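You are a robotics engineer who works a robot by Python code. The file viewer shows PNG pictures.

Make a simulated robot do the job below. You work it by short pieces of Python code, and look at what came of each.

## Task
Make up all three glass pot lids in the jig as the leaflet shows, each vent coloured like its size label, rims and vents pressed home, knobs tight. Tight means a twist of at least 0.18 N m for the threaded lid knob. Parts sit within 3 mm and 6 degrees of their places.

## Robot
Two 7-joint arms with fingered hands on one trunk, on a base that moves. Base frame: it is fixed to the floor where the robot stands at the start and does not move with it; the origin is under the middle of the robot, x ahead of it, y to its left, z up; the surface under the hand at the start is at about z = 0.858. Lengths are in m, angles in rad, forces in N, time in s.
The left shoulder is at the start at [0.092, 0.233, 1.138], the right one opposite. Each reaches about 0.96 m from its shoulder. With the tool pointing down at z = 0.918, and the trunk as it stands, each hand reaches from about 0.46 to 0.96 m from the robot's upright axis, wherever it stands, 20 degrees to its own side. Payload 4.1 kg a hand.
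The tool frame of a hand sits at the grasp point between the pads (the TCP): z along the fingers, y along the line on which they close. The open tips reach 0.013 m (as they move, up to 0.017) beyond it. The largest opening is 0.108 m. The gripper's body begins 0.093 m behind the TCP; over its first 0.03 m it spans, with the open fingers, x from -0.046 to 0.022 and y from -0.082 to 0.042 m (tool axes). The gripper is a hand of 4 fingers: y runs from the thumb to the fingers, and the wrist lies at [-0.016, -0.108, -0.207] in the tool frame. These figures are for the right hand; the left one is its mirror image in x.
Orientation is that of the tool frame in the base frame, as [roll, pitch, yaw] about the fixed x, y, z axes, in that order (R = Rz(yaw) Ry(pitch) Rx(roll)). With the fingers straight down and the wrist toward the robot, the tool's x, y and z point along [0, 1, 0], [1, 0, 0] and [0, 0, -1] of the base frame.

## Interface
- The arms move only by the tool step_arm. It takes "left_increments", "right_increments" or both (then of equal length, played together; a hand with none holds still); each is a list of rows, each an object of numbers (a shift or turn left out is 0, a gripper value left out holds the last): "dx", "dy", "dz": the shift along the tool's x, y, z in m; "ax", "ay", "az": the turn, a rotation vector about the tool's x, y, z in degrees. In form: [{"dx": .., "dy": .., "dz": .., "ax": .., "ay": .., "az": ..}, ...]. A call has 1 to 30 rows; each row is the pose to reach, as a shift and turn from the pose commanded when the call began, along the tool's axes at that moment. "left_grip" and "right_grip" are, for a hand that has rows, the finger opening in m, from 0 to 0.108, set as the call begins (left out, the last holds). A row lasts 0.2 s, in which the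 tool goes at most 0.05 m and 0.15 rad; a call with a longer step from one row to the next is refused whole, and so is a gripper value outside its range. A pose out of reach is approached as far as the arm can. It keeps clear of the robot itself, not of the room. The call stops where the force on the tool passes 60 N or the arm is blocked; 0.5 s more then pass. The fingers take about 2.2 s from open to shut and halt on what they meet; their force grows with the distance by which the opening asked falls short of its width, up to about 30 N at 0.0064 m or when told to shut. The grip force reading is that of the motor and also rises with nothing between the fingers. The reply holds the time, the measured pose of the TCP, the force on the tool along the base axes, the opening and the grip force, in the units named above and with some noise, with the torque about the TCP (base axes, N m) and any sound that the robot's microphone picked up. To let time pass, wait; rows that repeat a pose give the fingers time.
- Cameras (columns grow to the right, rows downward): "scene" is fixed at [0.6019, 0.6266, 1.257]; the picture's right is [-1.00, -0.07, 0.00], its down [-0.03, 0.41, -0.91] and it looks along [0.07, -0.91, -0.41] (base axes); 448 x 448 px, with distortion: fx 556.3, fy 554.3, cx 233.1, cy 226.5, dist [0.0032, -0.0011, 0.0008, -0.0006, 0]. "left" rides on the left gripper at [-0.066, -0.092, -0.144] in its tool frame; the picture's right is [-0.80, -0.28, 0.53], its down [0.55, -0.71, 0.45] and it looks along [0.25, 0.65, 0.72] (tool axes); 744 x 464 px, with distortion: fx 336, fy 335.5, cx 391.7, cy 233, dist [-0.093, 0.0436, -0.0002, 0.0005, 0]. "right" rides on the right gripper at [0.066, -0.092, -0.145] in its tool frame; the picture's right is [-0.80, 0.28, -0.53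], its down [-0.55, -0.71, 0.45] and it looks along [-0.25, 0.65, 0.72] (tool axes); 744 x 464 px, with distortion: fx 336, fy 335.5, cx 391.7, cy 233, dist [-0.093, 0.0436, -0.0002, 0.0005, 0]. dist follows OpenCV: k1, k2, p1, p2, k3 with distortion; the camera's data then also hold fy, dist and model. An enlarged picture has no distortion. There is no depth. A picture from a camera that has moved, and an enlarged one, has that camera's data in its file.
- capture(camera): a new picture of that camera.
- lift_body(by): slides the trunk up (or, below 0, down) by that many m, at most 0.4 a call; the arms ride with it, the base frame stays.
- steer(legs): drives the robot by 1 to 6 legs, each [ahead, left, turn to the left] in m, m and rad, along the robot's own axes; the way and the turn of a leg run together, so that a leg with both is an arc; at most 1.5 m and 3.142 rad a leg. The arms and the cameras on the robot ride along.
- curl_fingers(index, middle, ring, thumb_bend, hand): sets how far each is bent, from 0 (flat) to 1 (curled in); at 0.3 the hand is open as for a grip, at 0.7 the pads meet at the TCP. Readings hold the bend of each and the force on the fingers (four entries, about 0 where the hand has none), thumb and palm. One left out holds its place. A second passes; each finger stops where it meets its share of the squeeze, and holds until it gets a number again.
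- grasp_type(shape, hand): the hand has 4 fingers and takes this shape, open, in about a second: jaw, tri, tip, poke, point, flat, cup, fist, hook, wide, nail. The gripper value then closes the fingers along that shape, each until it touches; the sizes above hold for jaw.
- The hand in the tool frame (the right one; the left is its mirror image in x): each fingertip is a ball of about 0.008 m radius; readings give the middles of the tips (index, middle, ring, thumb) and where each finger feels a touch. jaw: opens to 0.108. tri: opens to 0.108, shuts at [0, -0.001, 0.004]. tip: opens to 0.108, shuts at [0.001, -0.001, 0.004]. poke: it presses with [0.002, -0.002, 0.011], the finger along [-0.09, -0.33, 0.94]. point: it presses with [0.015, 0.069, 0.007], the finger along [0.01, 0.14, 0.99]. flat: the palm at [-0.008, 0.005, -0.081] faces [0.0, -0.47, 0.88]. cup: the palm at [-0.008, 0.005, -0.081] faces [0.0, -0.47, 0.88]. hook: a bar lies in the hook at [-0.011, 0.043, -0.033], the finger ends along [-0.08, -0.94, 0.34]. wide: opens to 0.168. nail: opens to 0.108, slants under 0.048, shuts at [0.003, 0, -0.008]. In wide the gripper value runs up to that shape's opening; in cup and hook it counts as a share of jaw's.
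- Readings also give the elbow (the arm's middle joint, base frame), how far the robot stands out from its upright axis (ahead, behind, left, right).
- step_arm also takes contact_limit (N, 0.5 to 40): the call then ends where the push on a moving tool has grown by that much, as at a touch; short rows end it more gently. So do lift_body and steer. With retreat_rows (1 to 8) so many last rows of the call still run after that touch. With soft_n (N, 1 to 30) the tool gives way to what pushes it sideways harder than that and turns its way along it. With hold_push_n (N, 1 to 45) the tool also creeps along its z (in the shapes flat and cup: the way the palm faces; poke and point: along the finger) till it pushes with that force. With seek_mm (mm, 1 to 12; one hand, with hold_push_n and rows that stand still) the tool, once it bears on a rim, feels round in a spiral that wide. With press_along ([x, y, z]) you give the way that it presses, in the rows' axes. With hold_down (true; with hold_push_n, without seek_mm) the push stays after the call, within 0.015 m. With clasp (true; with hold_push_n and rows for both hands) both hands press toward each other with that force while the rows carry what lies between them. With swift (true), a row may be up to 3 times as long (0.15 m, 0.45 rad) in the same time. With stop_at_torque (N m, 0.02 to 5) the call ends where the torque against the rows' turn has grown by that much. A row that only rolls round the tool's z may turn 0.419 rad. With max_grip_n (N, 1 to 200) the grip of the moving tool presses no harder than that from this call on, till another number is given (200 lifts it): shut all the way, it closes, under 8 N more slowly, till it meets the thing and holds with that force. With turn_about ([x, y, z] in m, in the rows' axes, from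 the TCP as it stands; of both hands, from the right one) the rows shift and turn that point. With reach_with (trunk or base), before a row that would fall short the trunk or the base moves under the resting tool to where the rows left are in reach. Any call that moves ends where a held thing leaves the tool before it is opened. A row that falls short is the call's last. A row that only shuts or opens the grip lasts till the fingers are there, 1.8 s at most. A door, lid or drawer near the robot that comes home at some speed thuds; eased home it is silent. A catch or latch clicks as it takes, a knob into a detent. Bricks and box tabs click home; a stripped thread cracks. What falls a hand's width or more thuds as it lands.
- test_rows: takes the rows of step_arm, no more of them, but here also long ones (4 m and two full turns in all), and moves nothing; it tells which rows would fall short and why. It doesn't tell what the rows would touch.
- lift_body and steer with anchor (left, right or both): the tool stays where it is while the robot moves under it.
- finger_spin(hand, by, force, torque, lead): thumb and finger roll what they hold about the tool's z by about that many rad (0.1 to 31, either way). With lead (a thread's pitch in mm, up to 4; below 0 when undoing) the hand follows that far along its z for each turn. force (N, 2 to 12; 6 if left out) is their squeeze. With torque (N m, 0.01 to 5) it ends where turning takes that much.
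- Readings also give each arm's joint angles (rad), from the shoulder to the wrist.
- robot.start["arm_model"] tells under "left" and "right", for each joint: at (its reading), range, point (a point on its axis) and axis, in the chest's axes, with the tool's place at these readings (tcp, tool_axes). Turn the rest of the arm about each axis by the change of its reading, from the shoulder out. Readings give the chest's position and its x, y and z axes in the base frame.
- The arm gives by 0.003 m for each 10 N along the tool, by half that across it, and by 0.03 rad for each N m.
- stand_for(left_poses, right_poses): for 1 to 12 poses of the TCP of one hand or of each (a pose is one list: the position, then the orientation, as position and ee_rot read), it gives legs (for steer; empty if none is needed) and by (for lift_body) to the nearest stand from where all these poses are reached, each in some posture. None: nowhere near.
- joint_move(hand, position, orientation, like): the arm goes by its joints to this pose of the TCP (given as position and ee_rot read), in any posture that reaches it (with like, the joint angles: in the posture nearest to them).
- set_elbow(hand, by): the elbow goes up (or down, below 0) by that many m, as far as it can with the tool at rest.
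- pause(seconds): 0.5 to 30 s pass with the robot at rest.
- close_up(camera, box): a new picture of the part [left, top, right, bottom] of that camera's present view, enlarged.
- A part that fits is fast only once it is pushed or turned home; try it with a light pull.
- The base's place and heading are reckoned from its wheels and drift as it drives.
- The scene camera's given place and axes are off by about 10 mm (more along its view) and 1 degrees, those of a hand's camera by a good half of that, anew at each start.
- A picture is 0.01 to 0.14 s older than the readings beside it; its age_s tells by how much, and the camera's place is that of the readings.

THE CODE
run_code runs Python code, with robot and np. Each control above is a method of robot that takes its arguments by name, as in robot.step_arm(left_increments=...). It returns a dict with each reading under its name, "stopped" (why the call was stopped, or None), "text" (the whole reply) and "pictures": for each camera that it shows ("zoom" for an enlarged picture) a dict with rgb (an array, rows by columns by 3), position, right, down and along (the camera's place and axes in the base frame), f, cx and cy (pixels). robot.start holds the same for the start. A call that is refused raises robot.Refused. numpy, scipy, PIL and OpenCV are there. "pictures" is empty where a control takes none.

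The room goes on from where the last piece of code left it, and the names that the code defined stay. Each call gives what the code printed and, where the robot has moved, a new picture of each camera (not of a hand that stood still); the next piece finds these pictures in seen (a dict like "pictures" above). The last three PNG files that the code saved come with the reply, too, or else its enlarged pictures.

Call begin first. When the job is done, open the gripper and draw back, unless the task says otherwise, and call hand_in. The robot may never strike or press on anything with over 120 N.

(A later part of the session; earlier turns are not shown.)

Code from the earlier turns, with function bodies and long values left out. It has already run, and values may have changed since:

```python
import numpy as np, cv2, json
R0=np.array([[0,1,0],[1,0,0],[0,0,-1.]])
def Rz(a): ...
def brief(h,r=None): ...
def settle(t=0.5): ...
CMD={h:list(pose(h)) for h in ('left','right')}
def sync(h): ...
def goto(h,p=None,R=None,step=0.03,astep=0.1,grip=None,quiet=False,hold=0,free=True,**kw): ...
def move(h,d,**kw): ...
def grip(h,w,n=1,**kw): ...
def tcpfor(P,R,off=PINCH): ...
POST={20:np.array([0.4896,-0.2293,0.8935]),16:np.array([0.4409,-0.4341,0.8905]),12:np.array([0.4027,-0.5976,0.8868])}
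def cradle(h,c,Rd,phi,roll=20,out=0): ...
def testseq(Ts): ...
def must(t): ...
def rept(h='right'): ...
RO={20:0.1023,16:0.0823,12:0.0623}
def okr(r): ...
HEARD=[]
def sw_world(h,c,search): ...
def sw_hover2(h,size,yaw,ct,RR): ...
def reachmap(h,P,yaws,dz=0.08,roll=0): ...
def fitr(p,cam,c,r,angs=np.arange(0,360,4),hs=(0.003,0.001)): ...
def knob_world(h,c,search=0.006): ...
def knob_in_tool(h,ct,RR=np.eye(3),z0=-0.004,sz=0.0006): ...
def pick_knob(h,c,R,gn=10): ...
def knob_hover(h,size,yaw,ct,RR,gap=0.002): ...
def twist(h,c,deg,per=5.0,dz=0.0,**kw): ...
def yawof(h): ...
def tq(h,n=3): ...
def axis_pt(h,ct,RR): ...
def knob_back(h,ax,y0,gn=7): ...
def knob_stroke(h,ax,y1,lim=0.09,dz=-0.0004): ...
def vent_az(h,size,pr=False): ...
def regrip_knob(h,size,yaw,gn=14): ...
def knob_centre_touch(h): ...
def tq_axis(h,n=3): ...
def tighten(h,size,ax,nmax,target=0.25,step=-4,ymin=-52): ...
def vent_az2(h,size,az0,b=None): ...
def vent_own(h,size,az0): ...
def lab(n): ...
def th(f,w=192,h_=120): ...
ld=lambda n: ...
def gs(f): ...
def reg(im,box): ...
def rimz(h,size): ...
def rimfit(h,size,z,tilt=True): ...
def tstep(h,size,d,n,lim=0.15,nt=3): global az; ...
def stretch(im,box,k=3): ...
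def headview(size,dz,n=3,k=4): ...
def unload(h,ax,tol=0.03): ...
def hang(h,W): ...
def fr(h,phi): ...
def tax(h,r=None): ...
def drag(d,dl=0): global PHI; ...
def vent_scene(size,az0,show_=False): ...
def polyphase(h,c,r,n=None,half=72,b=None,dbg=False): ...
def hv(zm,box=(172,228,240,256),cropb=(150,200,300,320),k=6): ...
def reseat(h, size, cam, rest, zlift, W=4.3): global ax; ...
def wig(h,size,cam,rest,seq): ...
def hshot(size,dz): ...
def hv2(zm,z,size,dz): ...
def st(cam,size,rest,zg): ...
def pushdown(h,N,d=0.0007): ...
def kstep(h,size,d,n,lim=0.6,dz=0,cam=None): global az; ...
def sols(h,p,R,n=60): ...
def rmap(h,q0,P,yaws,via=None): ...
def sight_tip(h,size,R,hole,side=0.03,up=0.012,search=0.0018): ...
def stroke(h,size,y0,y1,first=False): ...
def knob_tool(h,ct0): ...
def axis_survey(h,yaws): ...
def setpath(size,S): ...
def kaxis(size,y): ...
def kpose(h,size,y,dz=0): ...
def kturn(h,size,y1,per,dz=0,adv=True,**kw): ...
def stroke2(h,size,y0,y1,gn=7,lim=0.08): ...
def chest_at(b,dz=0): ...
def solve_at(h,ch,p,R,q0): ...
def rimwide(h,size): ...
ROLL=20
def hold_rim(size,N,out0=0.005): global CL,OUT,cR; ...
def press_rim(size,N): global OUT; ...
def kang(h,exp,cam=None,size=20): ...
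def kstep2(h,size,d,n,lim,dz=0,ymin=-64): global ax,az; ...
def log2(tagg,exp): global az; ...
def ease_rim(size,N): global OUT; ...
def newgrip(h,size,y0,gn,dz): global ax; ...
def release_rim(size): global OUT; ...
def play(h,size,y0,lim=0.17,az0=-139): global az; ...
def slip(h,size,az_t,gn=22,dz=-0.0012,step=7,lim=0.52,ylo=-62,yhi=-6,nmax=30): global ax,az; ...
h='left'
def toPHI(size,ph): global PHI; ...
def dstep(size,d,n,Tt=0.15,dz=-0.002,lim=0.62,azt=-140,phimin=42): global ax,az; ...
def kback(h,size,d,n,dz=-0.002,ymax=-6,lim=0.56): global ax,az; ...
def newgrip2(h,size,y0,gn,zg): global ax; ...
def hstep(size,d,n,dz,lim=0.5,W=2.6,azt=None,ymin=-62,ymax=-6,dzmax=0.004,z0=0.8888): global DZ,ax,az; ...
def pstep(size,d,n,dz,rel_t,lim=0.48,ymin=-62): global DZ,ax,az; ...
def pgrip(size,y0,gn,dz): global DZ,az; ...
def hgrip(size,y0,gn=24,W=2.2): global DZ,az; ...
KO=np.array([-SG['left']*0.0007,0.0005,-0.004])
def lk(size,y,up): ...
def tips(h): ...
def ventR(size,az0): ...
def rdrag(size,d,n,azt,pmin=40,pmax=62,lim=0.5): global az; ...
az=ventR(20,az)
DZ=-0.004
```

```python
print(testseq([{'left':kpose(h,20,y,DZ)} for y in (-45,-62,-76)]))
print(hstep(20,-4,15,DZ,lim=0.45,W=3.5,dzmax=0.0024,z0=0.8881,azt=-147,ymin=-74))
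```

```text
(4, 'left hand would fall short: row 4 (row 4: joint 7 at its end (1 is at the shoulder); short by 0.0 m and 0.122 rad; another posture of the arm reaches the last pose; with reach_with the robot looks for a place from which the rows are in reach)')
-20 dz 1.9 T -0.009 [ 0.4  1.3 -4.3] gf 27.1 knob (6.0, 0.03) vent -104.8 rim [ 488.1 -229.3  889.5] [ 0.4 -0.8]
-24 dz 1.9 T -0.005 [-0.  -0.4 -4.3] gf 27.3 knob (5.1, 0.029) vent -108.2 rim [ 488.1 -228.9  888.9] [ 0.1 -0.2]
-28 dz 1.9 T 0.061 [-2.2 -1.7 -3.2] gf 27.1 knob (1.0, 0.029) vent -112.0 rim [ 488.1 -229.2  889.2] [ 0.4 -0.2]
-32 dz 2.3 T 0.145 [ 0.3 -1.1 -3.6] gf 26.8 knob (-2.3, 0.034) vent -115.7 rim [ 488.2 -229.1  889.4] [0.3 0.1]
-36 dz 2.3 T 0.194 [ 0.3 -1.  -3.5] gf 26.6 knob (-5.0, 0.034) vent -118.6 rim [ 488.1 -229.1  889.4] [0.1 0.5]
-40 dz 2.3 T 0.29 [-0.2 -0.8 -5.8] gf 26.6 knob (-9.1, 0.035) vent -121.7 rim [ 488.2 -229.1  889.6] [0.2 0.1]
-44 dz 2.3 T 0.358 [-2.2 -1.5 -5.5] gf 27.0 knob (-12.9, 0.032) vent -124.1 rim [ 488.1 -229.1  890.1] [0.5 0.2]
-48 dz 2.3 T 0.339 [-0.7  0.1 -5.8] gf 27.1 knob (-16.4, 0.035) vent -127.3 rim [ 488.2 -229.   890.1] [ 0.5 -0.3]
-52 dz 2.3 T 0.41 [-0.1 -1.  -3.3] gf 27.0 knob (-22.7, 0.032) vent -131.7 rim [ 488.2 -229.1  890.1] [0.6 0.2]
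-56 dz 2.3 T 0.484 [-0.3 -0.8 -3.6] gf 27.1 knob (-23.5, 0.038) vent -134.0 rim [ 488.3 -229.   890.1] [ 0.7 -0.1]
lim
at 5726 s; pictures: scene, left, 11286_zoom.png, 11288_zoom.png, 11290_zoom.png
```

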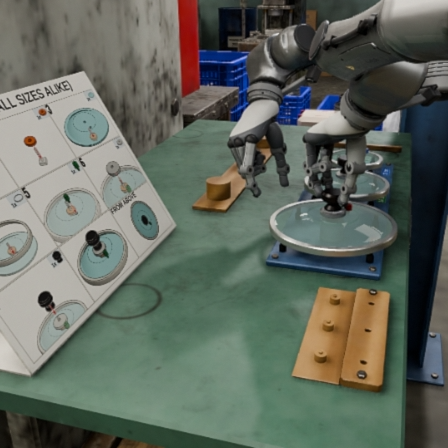

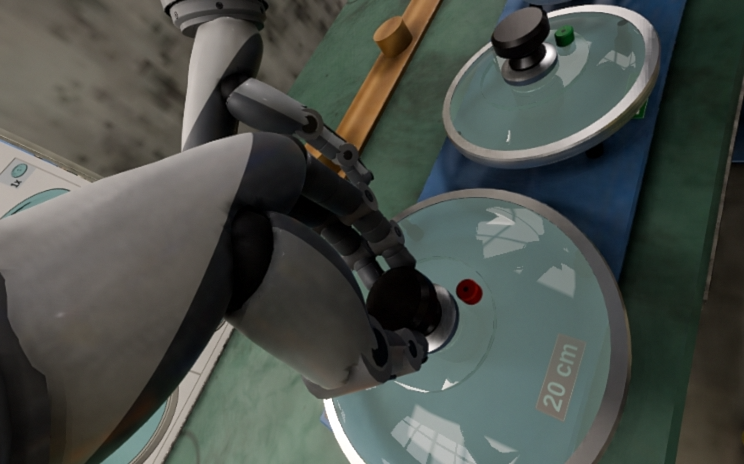

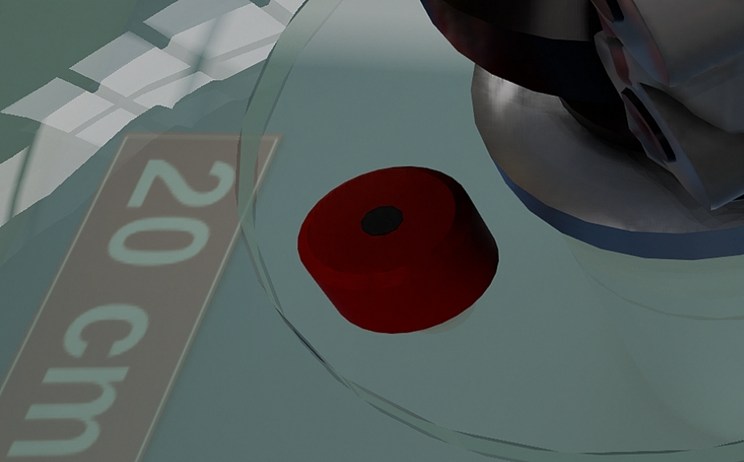

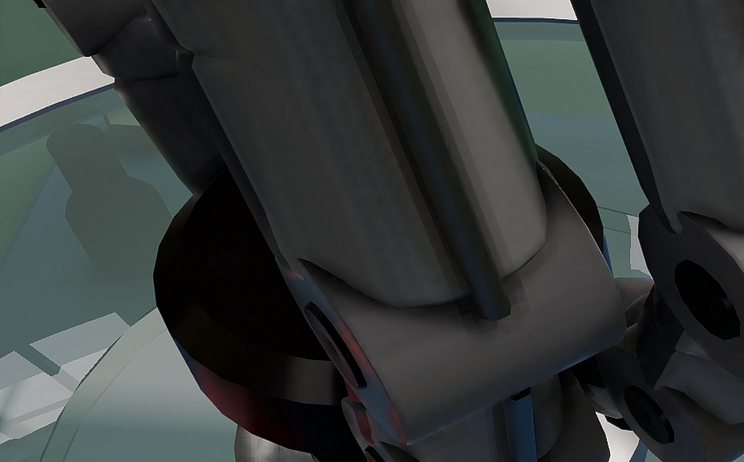

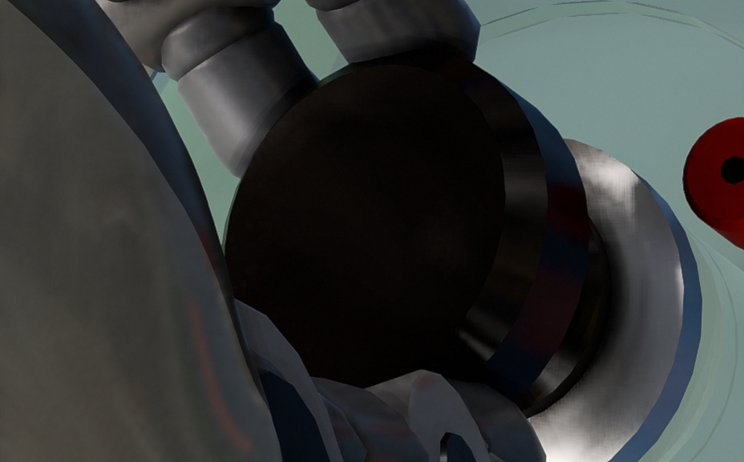

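```python
print(hstep(20,-1.5,6,DZ-0.0003,lim=0.56,W=0.1,dzmax=0.0024,z0=0.8881,azt=-149,ymin=-66));print(HEARD[-1:])
```

```text
-58 dz 2.0 T 0.497 [-3.1 -1.8 -3.7] gf 27.3 knob (-23.6, 0.029) vent -134.1 rim [ 488.4 -229.   890.2] [0.9 0.3]
-59 dz 1.6 T 0.613 [-3.2 -2.1 -1.8] gf 26.8 knob (-23.9, 0.037) vent -134.7 rim [ 488.4 -229.   890.1] [0.9 0.2]
lim
[(1536.7, 'heard: snap')]
at 5730 s; pictures: scene, 11309_zoom.png, 11311_zoom.png, 11313_zoom.png
```

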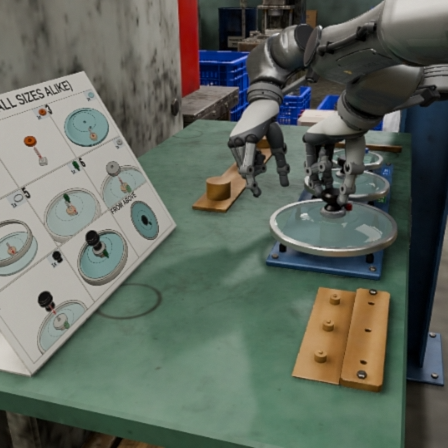

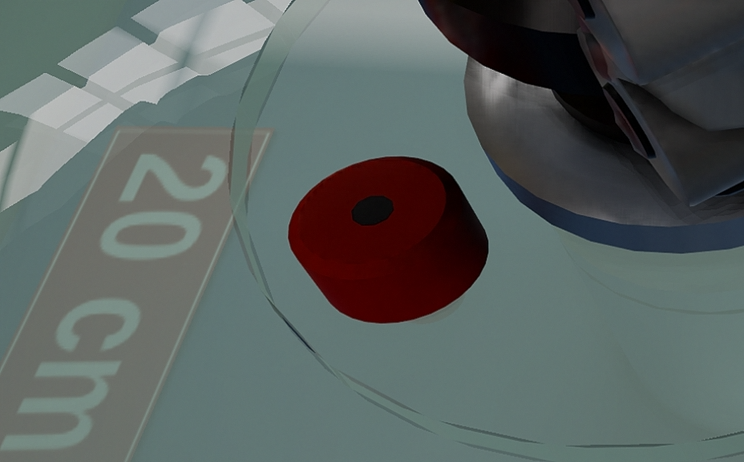

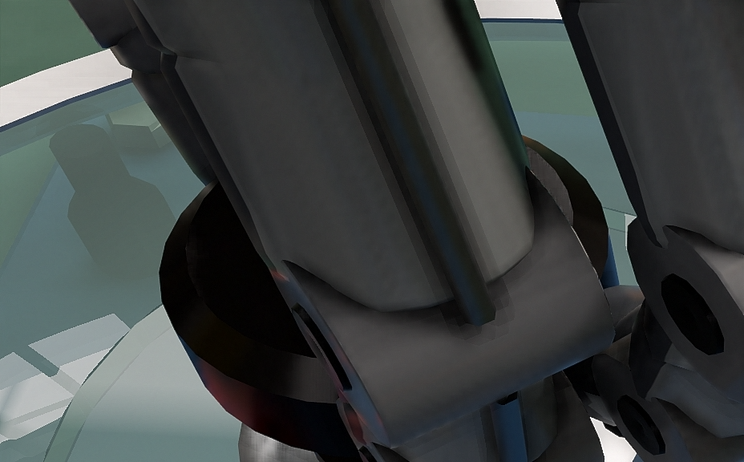

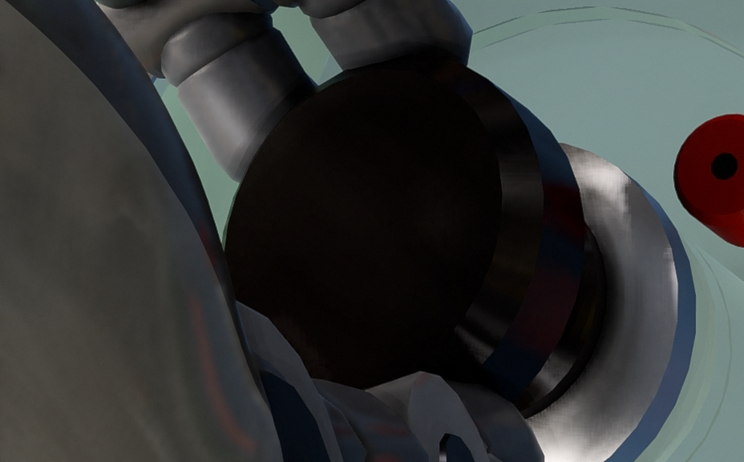

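```python
for k in range(14):
    okr(kturn(h,20,yawof(h)+1.5,1.5,dz=DZ,adv=False));ax=kaxis(20,yawof(h));T,Fm,_=tq_axis(h,2);az=ventR(20,az);print(round(yawof(h),1),round(T,3),Fm.round(1),kang(h,0.5,size=20),az)
    if T<0.06: break
print(rimfit('right',20,0.889)[:2])
```

```text
-57.5 0.467 [-3.  -2.5 -1.4] (-23.0, 0.029) -134.1
-56.0 0.392 [-0.3 -2.7 -1.5] (-22.7, 0.034) -133.5
-54.5 0.309 [-1.6 -2.6 -2.8] (-21.9, 0.036) -133.9
-53.0 0.22 [-0.  -1.5 -3.5] (-21.8, 0.032) -132.7
-51.5 0.177 [ 0.4 -1.5 -3.6] (-20.5, 0.03) -132.2
-50.0 0.065 [ 1.  -2.  -3.9] (-19.3, 0.032) -131.4
-48.5 0.078 [ 1.2 -2.3 -5.6] (-18.7, 0.03) -130.3
-47.0 0.005 [ 1.1 -1.5 -3.7] (-17.4, 0.034) -129.4
(array([ 0.4881, -0.2291,  0.8894]), array([0.1, 0.3]))
at 5745 s; pictures: scene, left, 11373_zoom.png, 11378_zoom.png, 11380_zoom.png
```

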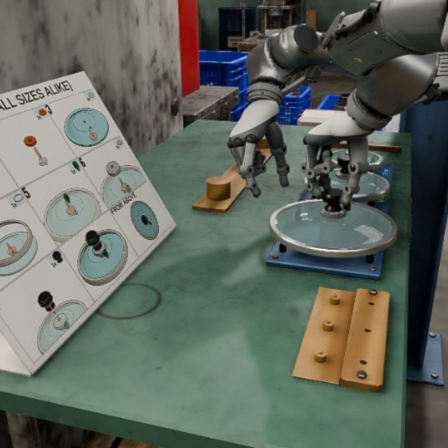

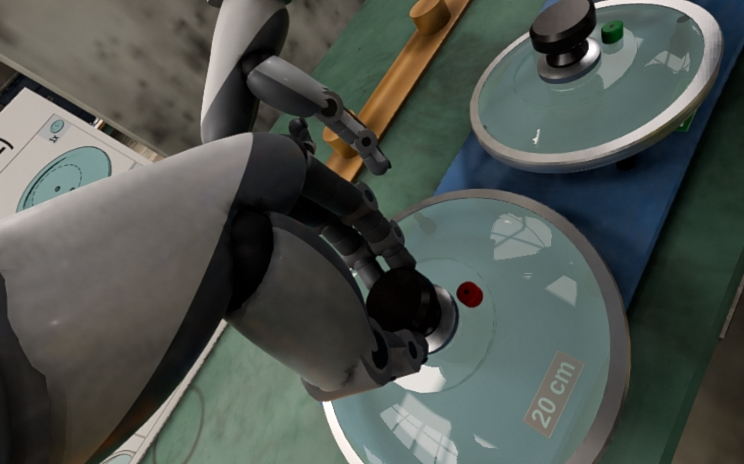

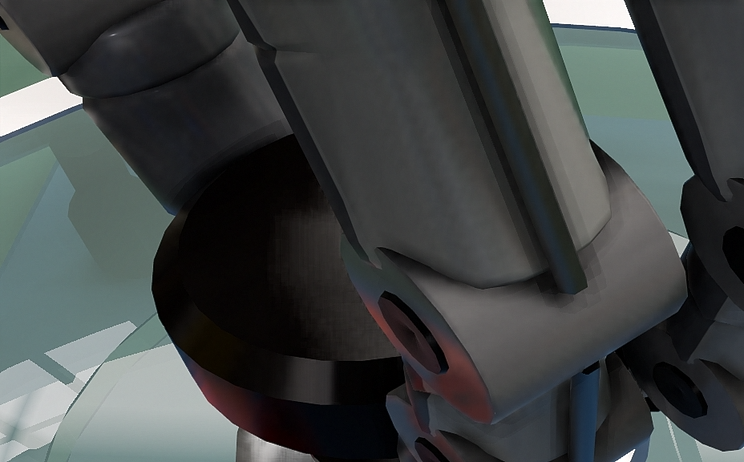

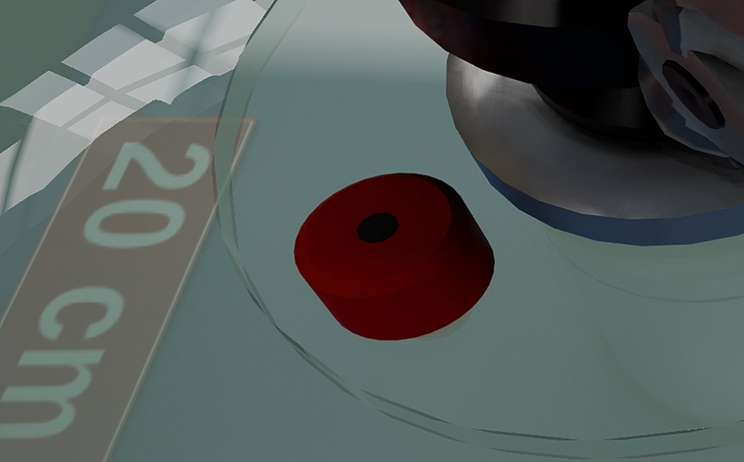

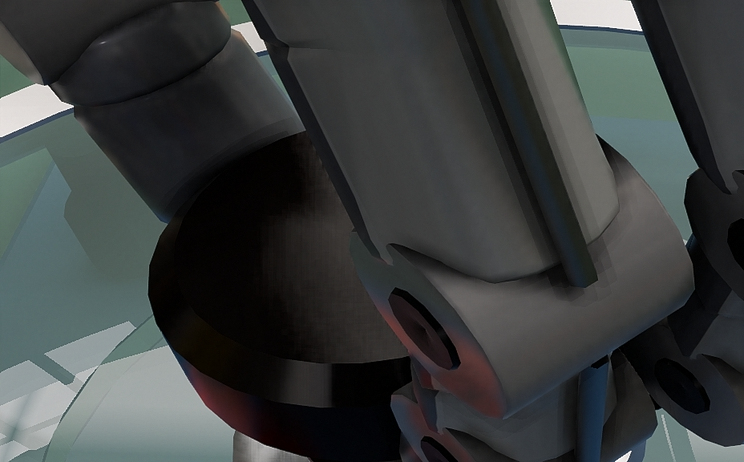

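```python
okr(goto(h,*kpose(h,20,yawof(h),-0.0015),step=0.0007,quiet=True,free=False));print(tq_axis(h,1)[:2],rimfit('right',20,0.889)[:2])
grip(h,0.05,n=2);grip(h,0.05,n=1);settle()
az=ventR(20,az);print(az,kang(h,0,size=20),rimfit('right',20,0.889)[:2])
okr(move('left',[0,0,0.07],step=0.012,quiet=True,free=False));settle();sync('left')
settle(2.0);print(ventR(20,az),rimfit('right',20,0.889)[:2],rimfit('left',20,0.891)[:2],HEARD[-1:])
```

```text
(np.float64(0.0341627013338519), array([ 2.45, -1.22,  2.44])) (array([ 0.4882, -0.2291,  0.8884]), array([ 0. , -0.3]))
-128.9 (-17.9, 0.029) (array([ 0.4882, -0.2292,  0.8885]), array([-0.1, -0.3]))
-128.6 (array([ 0.4883, -0.2291,  0.8884]), array([ 0. , -0.3])) (array([ 0.4888, -0.2282,  0.8902]), array([-0.4,  0.1])) [(1536.7, 'heard: snap')]
at 5755 s; pictures: scene, left, 11392_zoom.png, 11394_zoom.png, 11401_zoom.png
```

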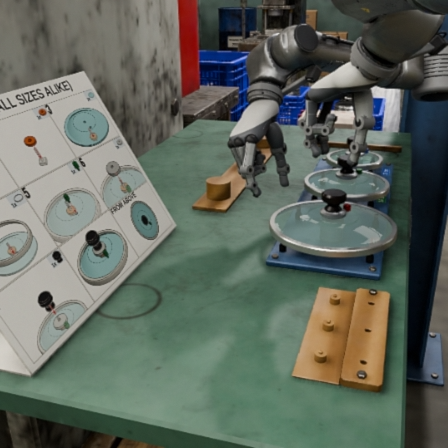

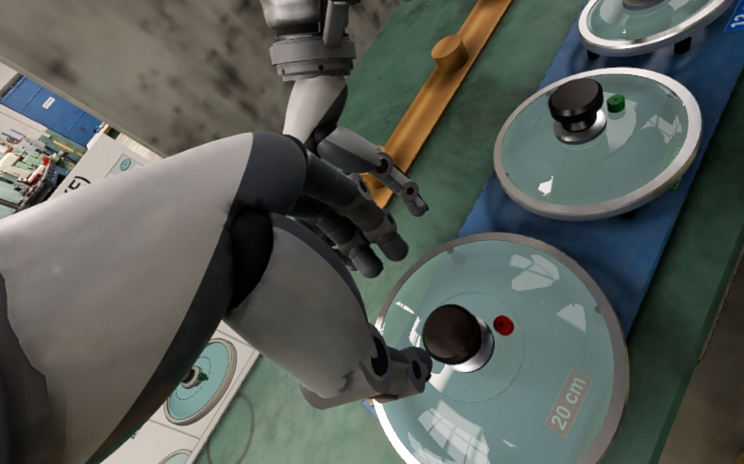

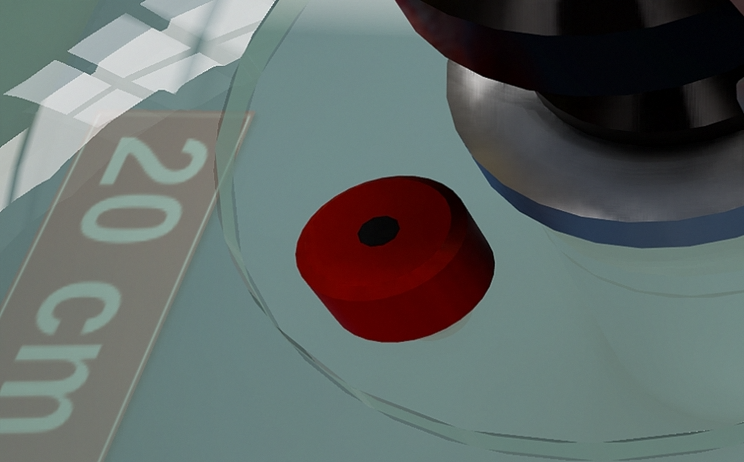

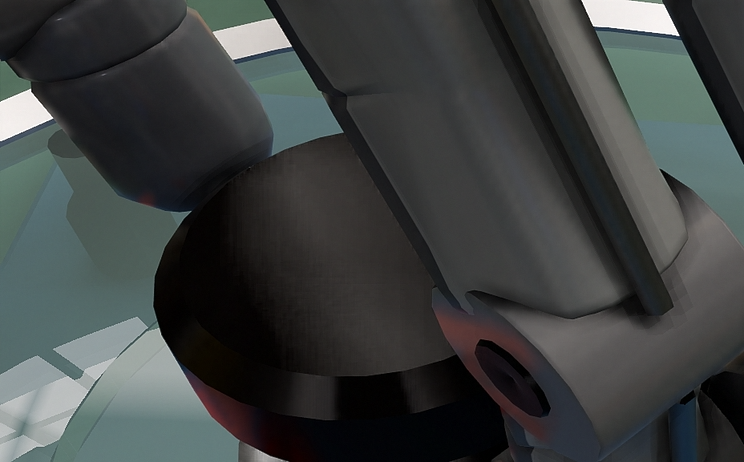

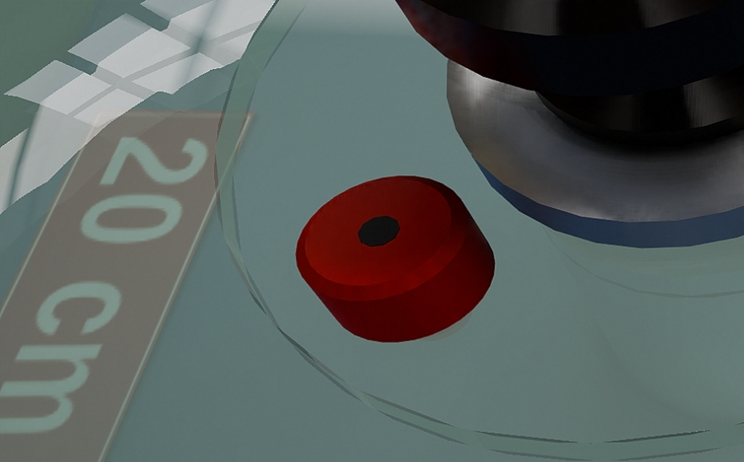

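```python
okr(move('right',[0,0,0.06],step=0.015,quiet=True,free=False));settle();sync('right')
c16=np.r_[POST[16][:2],0.8855];PHI=55;p_,R_=cradle('right',c16,RO[16],PHI,ROLL,0.03)
must(testseq([{'right':(p_+[0,0,0.10],R_),'left':tuple(CMD['left'])},{'right':(p_+[0,0,0.04],R_),'left':lk(16,-25,0.065)},{'right':(p_+[0,0,0.04],R_),'left':lk(16,-25,0)},{'right':(p_+[0,0,0.04],R_),'left':lk(16,-64,0)},{'right':(p_+[0,0,0.04],R_),'left':lk(16,0,0)}]))
okr(goto('right',p_+[0,0,0.10],R_,step=0.02,quiet=True));okr(goto('right',p_+[0,0,0.04],R_,step=0.008,contact_limit=3,quiet=True));brief('right')
okr(goto('left',*lk(16,-25,0.065),step=0.02,quiet=True));brief('left')
print(rimfit('right',16,0.889)[:2]);az=ventR(16,-132);print(az)
okr(goto('left',*lk(16,-25,0.02),step=0.008,quiet=True));settle()
c1,n_,e_=knob_tool('left',KO+[0,0,0.02]);w=CMD['left'][0]+CMD['left'][1]@c1;print(c1,n_,e_,w)
R=Rz(-25)@R0
okr(goto('left',tcpfor(w+[0,0,0.004],R,KO),R,step=0.004,contact_limit=2,quiet=True,free=False));settle()
c1,n_,e_=knob_tool('left',KO+[0,0,0.004]);w=CMD['left'][0]+CMD['left'][1]@c1;print(c1,n_,e_,w)
okr(goto('left',tcpfor(w,R,KO),R,step=0.002,quiet=True,free=False));settle();rept('left')
ax=w.copy();grip(h,0.047,n=2)
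S=axis_survey(h,[-2,-17,-32,-47,-62]);setpath(16,S)
KN={'ph':None,'ang':-283.0};print(kang(h,0,size=16))
```

```text
(14, 'every row is in reach')
right t 5762.3 pos [0.5303, -0.4983, 0.9305] rpy [-179.5  -19.9  142.8] F [0.3, 0.0, 0.2] T [-0.03, 0.03, -0.01] w 0.0649 gf 0.1 ff [0.1, 0.1, 0.0, 0.0, 0.0, 0.0] stop None
left t 5765.5 pos [0.4382, -0.4326, 0.9975] rpy [-179.9   -0.4   65. ] F [0.9, 0.1, -0.1] T [0.01, 0.0, 0.02] w 0.0518 gf 0.0 ff [0.0, 0.1, 0.0, 0.0, 0.1, 0.0] stop None
(array([ 0.4411, -0.4325,  0.8877]), array([-0.2, -0.4]))
-132.2
[0.0013 0.0011 0.0147] 111 0.2 [ 0.4406 -0.4332  0.9388]
[ 0.0008 -0.0002  0.001 ] 115 0.26 [ 0.44   -0.4328  0.9378]
  F [-0.38, -0.18, 0.23] w 0.0518 gf 0.1 ff [0.0, 0.0, 0.0, 0.0, 0.0, 0.1]
   -2 [ 1.2  0.6 -5.4] 113 0.42 [ 440.1 -432.3  939.2]
   -17 [ 1.   0.6 -5.4] 112 0.34 [ 440.1 -432.6  939.2]
   -32 [ 1.   0.9 -4.5] 108 0.29 [ 440.5 -432.7  938.3]
   -47 [-0.1  0.3 -4. ] 112 0.28 [ 439.3 -433.2  937.8]
   -62 [-0.4  1.9 -4.7] 117 0.29 [ 439.6 -434.6  938.4]
(-283.0, 0.034)
at 5780 s; pictures: scene, right, left, 11449_zoom.png, 11451_zoom.png, 11453_zoom.png
```

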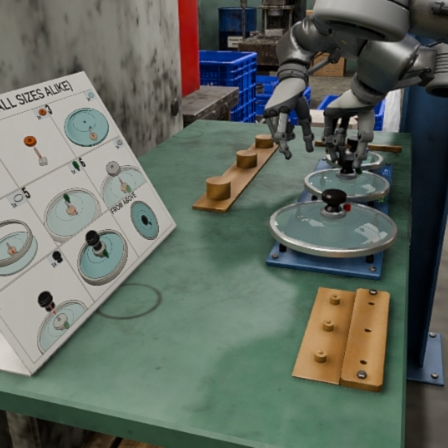

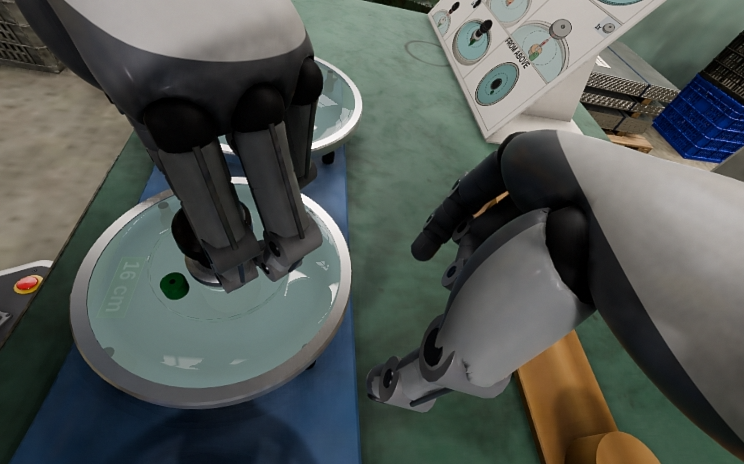

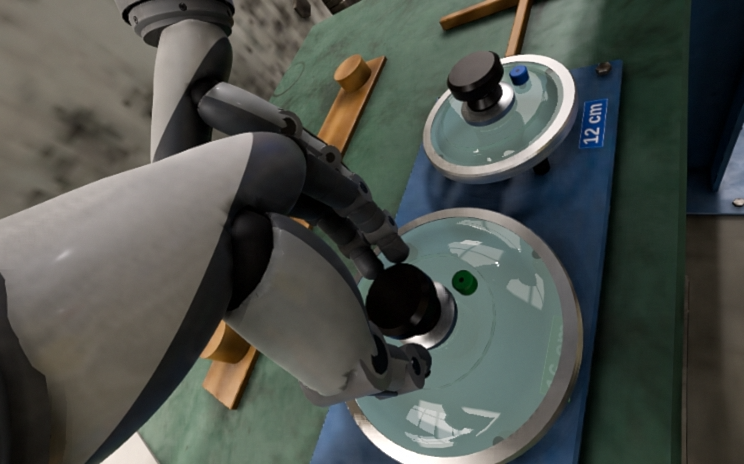

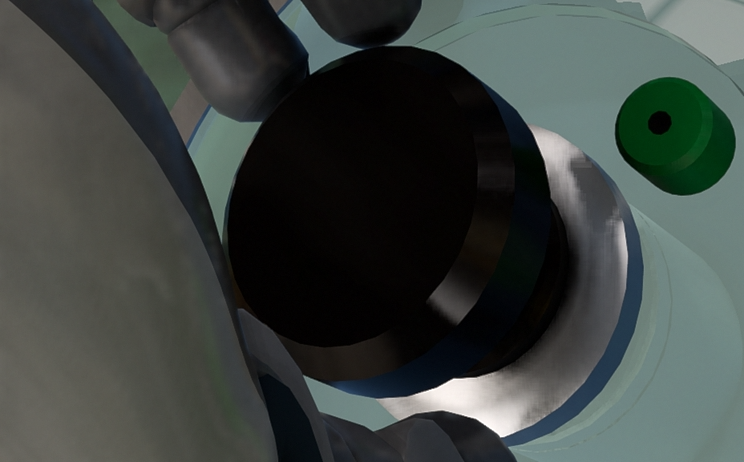

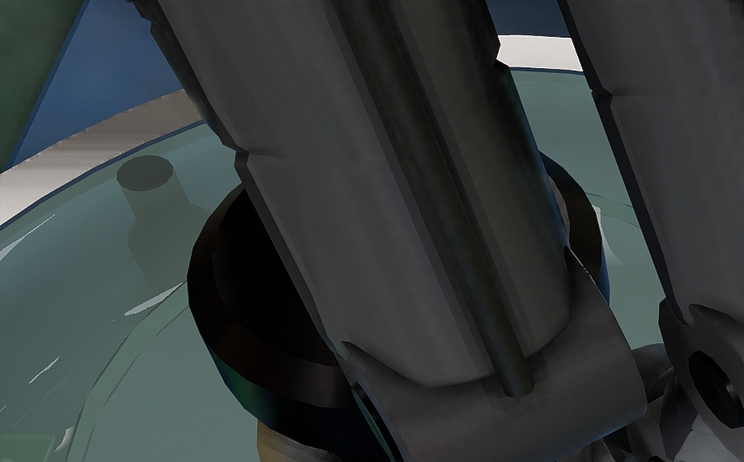

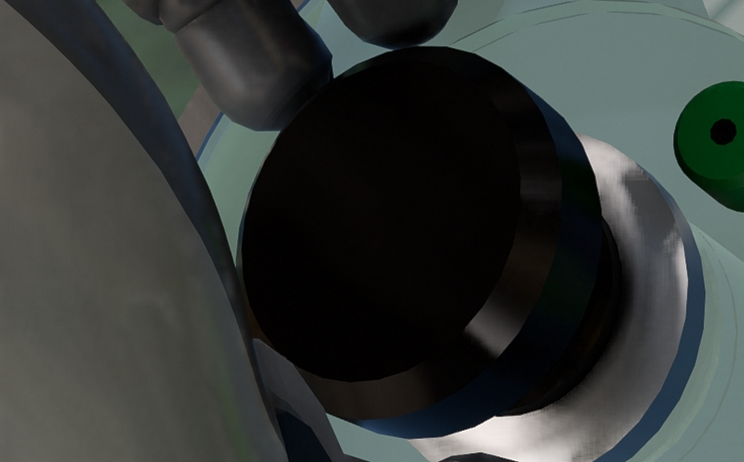

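```python
DZ=0;pgrip(16,-52,28,0.0008)
print(hstep(16,2.5,14,0.0008,lim=0.53,W=2.6,dzmax=0.002,z0=0.8877,azt=-116,ymax=-2))
```

```text
open F [0.06, -0.15, -0.3] z err 0.3
  grip [0.39, 0.52, -0.31] 19.8 (-282.2, 0.029) [[-0.0068, 0.0176, 0.0035], [0.0076, 0.0183, 0.0038], None, [0.0016, -0.0198, 0.003]] [[-0.0092, 0.0216, 0.0034], [0.01, 0.0234, 0.0051], [0.0282, -0.004, -0.0709], [0.0018, -0.0254, 0.0036]] [6.5, 8.5, 0.1, 0.0, 15.9, 0.1]
  start -130.4 -278.8 rel -148.3 (np.float64(0.0005824385656692892), array([-0.09,  0.26, -2.33]))
-50 dz 0.8 T -0.01 [ 0.2 -0.  -2.3] gf 28.0 knob (-275.6, 0.024) vent -127.4 rim [ 441.4 -433.1  889.5] [ 0.1 -0.5]
-47 dz 0.8 T -0.01 [-0.2  0.2 -2.3] gf 27.8 knob (-277.2, 0.04) vent -124.7 rim [ 441.  -432.7  889.8] [ 0.4 -0.2]
-44 dz 0.4 T -0.045 [-0.1 -0.2 -0.3] gf 28.3 knob (-275.6, 0.026) vent -124.4 rim [ 441.1 -432.7  889.3] [ 0.1 -0.4]
-42 dz 0.4 T -0.25 [-0.4  0.2  0.2] gf 27.3 knob (-274.9, 0.034) vent -124.0 rim [ 441.1 -432.7  889.1] [ 0.2 -0.4]
-40 dz 0.4 T -0.266 [ 1.4 -0.1 -0.1] gf 28.3 knob (-272.8, 0.031) vent -124.0 rim [ 441.  -432.8  889.4] [-0.6 -0.4]
-37 dz 0.4 T -0.436 [ 0.6 -0.3 -0.2] gf 28.1 knob (-272.7, 0.03) vent -123.5 rim [ 441.1 -432.8  889.2] [-0.5 -0.6]
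-34 dz 0.4 T -0.18 [-0.2 -0.  -2. ] gf 28.2 knob (-268.0, 0.033) vent -119.4 rim [ 441.1 -432.8  889. ] [-0.2 -0.3]
-32 dz 0.4 T -0.19 [-0.3  0.1 -2.5] gf 27.9 knob (-265.5, 0.034) vent -117.2 rim [ 441.1 -432.7  889.1] [-0.2 -0.4]
-29 dz 0.4 T -0.161 [ 0.6 -1.1 -2.4] gf 28.2 knob (-263.7, 0.03) vent -116.0 rim [ 441.  -432.6  889.2] [-0.1  0.3]
az
at 5811 s; pictures: scene, left, 11551_zoom.png, 11558_zoom.png, 11560_zoom.png
```

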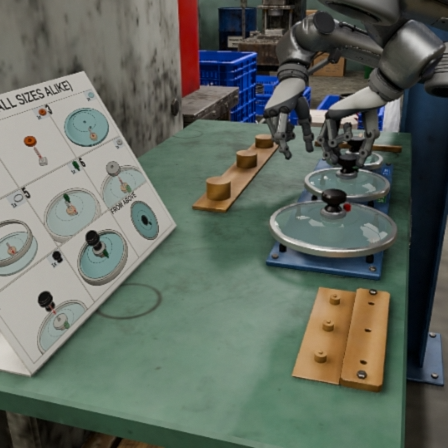

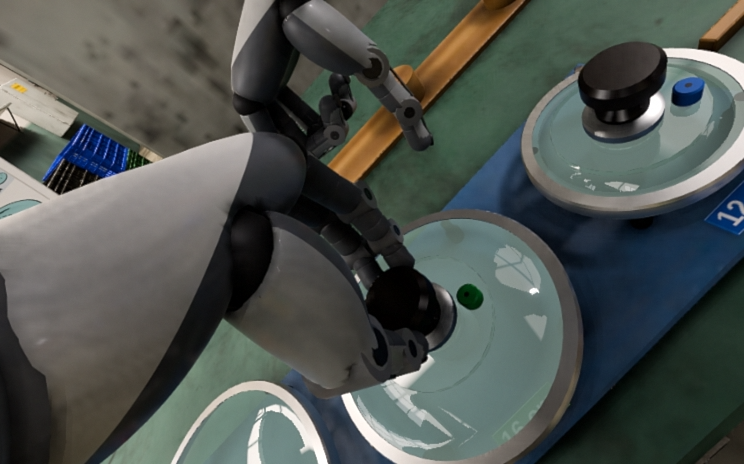

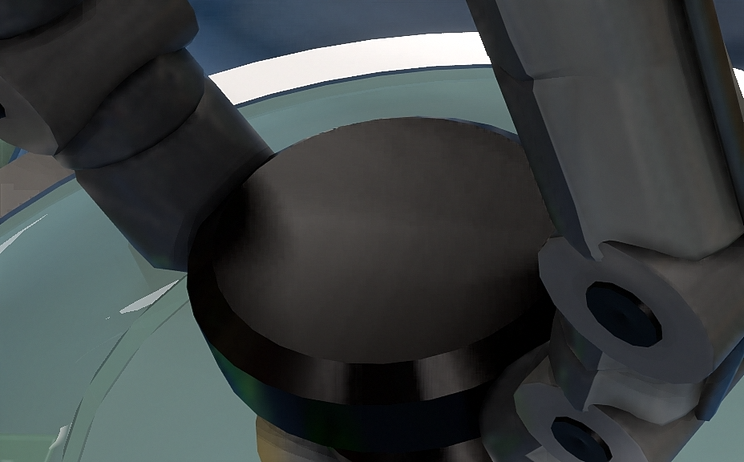

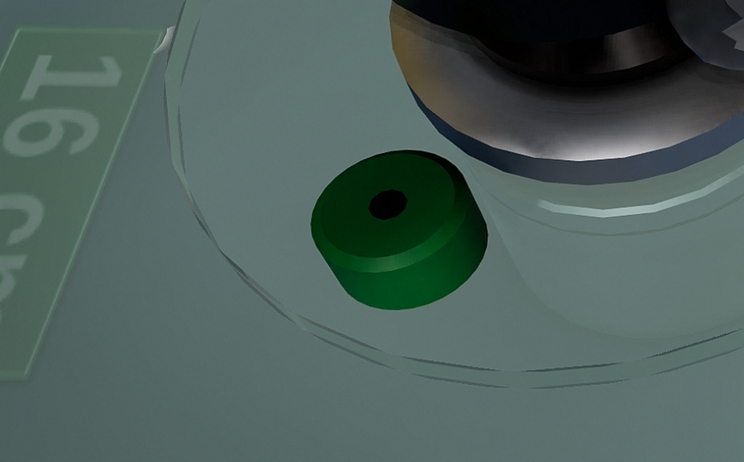

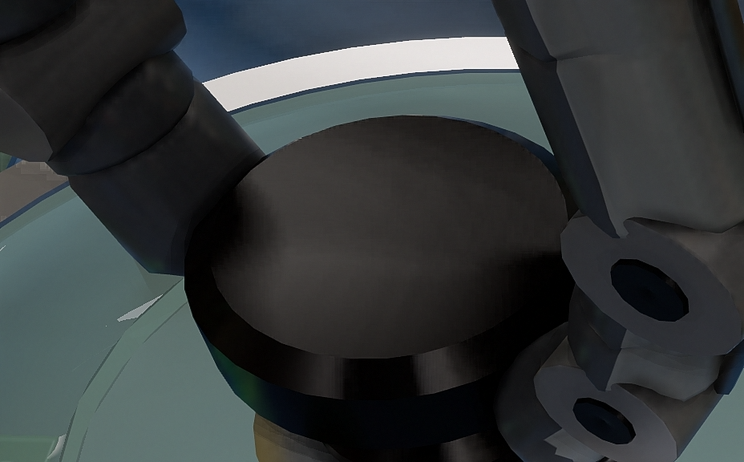

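```python
pgrip(16,-8,28,0.0012)
print(rimfit('right',16,0.889)[:2])
print(hstep(16,-3.5,15,0.0012,lim=0.45,W=9,dzmax=0.0026,z0=0.8882,ymin=-64));print(HEARD[-1:])
```

```text
open F [0.3, -0.39, -0.25] z err -1.0
  grip [-1.41, 1.64, -0.41] 28.0 (-265.9, 0.029) [[-0.0089, 0.0186, 0.0038], [0.0067, 0.0176, 0.0041], None, [0.0012, -0.0188, 0.0034]] [[-0.0102, 0.0224, 0.0042], [0.0093, 0.0222, 0.0043], [0.0267, -0.0042, -0.072], [0.0017, -0.0238, 0.0027]] [12.9, 12.2, 0.0, 0.1, 26.9, 0.1]
  start -116.7 -266.0 rel -149.3 (np.float64(-4.350493241331619e-05), array([-0.03, -0.18, -2.12]))
(array([ 0.441 , -0.4326,  0.8899]), array([ 0.1, -0.5]))
-12 dz 1.2 T 0.015 [-0.1  0.1 -1.8] gf 27.6 knob (-269.1, 0.029) vent -120.1 rim [ 440.9 -433.   890.4] [-0.  -0.8]
-15 dz 0.8 T 0.006 [-1.  -0.  -1.6] gf 28.4 knob (-272.8, 0.031) vent -123.7 rim [ 441.  -432.5  889.7] [ 0.2 -0.8]
-18 dz 0.8 T 0.131 [-0.4  0.5 -2. ] gf 28.0 knob (-275.6, 0.031) vent -126.4 rim [ 441.1 -432.7  889. ] [ 0.2 -0.5]
-22 dz 1.2 T 0.196 [-0.5  0.  -4.1] gf 28.1 knob (-278.3, 0.033) vent -128.5 rim [ 441.1 -432.6  889.9] [ 0.4 -0.4]
-26 dz 1.2 T 0.256 [ 1.6 -0.4 -1.7] gf 27.3 knob (-280.4, 0.035) vent -131.6 rim [ 441.  -432.6  890.1] [-0.4 -0.6]
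-29 dz 1.2 T 0.319 [-1.   1.4 -2.2] gf 27.9 knob (-283.5, 0.034) vent -134.1 rim [ 441.2 -432.7  889.8] [ 0.2 -1. ]
-32 dz 1.2 T 0.297 [-0.7  0.5 -2. ] gf 28.2 knob (-286.9, 0.033) vent -136.7 rim [ 441.1 -432.7  890.3] [ 0.3 -0.5]
-36 dz 0.8 T 0.357 [-1.  1.  0.] gf 27.6 knob (-290.1, 0.035) vent -139.9 rim [ 441.2 -432.6  889.6] [ 0.6 -0.7]
-40 dz 0.8 T 0.341 [ 0.1  1.  -1.8] gf 28.3 knob (-292.7, 0.035) vent -143.6 rim [ 441.2 -432.7  890. ] [-0.1 -1. ]
-43 dz 0.8 T 0.368 [-0.8  1.2 -2.5] gf 28.0 knob (-296.0, 0.032) vent -145.8 rim [ 441.2 -432.6  889.8] [ 0.5 -1.1]
-46 dz 0.8 T 0.54 [ 0.9  1.  -2. ] gf 28.1 knob (-297.5, 0.029) vent -148.6 rim [ 441.2 -432.8  890.3] [-0.3 -1.3]
lim
[(1536.7, 'heard: snap')]
at 5855 s; pictures: scene, left, 11680_zoom.png, 11682_zoom.png, 11684_zoom.png
```

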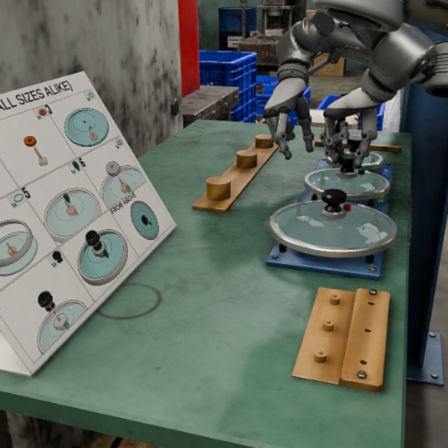

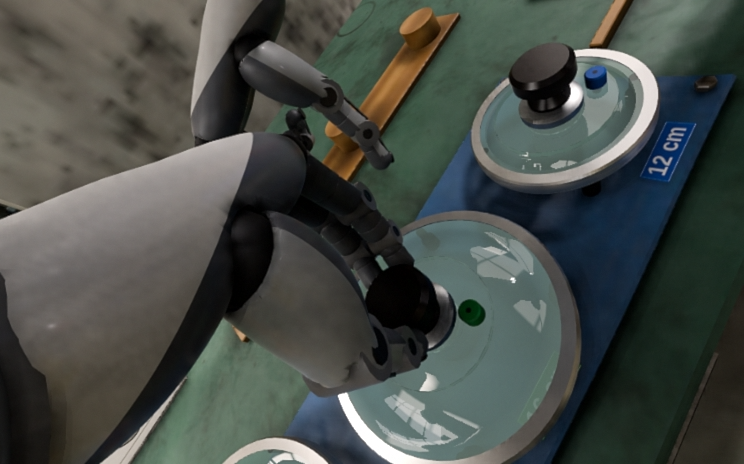

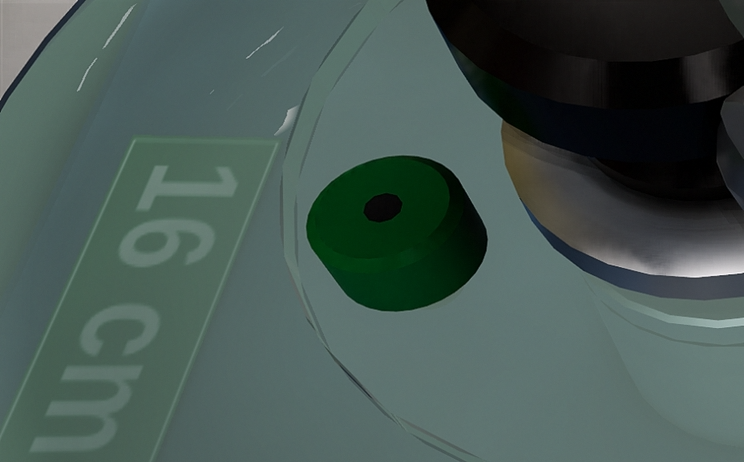

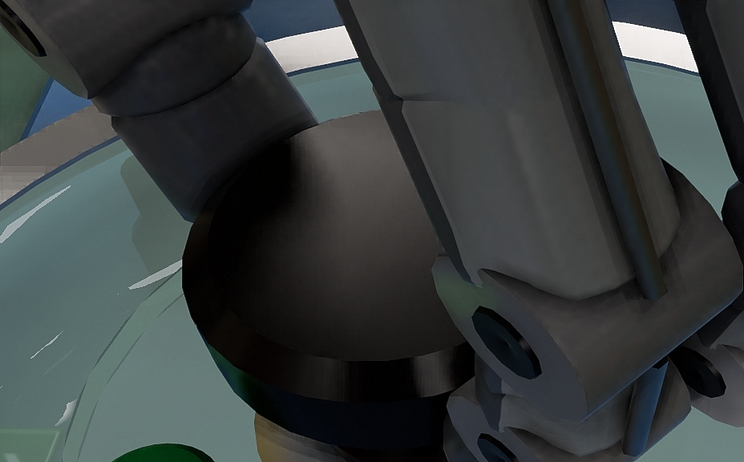

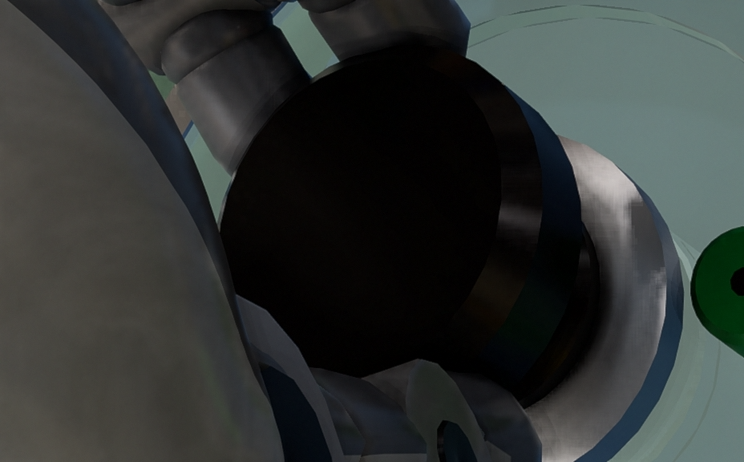

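```python
print(hstep(16,-1.2,3,DZ,lim=0.58,W=0.1,dzmax=0.002,z0=0.8882,ymin=-64));print(HEARD[-1:])
for k in range(14):
    okr(kturn(h,16,yawof(h)+1.5,1.5,dz=DZ,adv=False));ax=kaxis(16,yawof(h));T,Fm,_=tq_axis(h,2);az=ventR(16,az);print(round(yawof(h),1),round(T,3),Fm.round(1),kang(h,0.5,size=16),az)
    if T<0.06: break
okr(goto(h,*kpose(h,16,yawof(h),-0.002),step=0.0007,quiet=True,free=False));print(tq_axis(h,1)[:2],rimfit('right',16,0.889)[:2])
grip(h,0.05,n=2);grip(h,0.05,n=1);settle()
az=ventR(16,az);print(az,kang(h,0,size=16),rimfit('right',16,0.889)[:2])
```

```text
-48 dz 0.8 T 0.524 [ 1.6  0.3 -3.6] gf 28.0 knob (-298.2, 0.031) vent -148.1 rim [ 441.2 -432.8  890.5] [-0.3 -1.1]
-49 dz 0.4 T 0.6 [ 1.4  0.6 -1.2] gf 28.3 knob (-297.4, 0.042) vent -148.5 rim [ 441.2 -432.8  890.3] [-0.3 -1.2]
lim
[(1536.7, 'heard: snap')]
-47.4 0.538 [ 1.8  0.7 -1.3] (-299.1, 0.02) -148.1
-45.9 0.384 [ 1.6  0.8 -3.4] (-296.4, 0.027) -147.5
-44.4 0.293 [ 1.7  0.  -3.4] (-296.0, 0.03) -146.3
-42.9 0.196 [ 1.7 -0.1 -3. ] (-294.6, 0.031) -146.2
-41.4 0.143 [ 2.1  0.6 -3. ] (-294.1, 0.03) -145.1
-39.9 0.115 [ 0.1  0.7 -3.1] (-293.6, 0.035) -143.8
-38.4 0.065 [ 0.2  0.7 -3.7] (-292.1, 0.034) -142.1
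-36.9 -0.001 [ 1.2  0.1 -3.4] (-294.0, 0.034) -141.6
(np.float64(0.018270481004958372), array([ 2.64,  2.09, -0.49])) (array([ 0.4411, -0.4329,  0.8887]), array([-0.3, -0.8]))
-142.5 (-291.4, 0.033) (array([ 0.4412, -0.4326,  0.8881]), array([-0.4, -0.4]))
at 5879 s; pictures: scene, left, 11773_zoom.png, 11782_zoom.png, 11784_zoom.png
```

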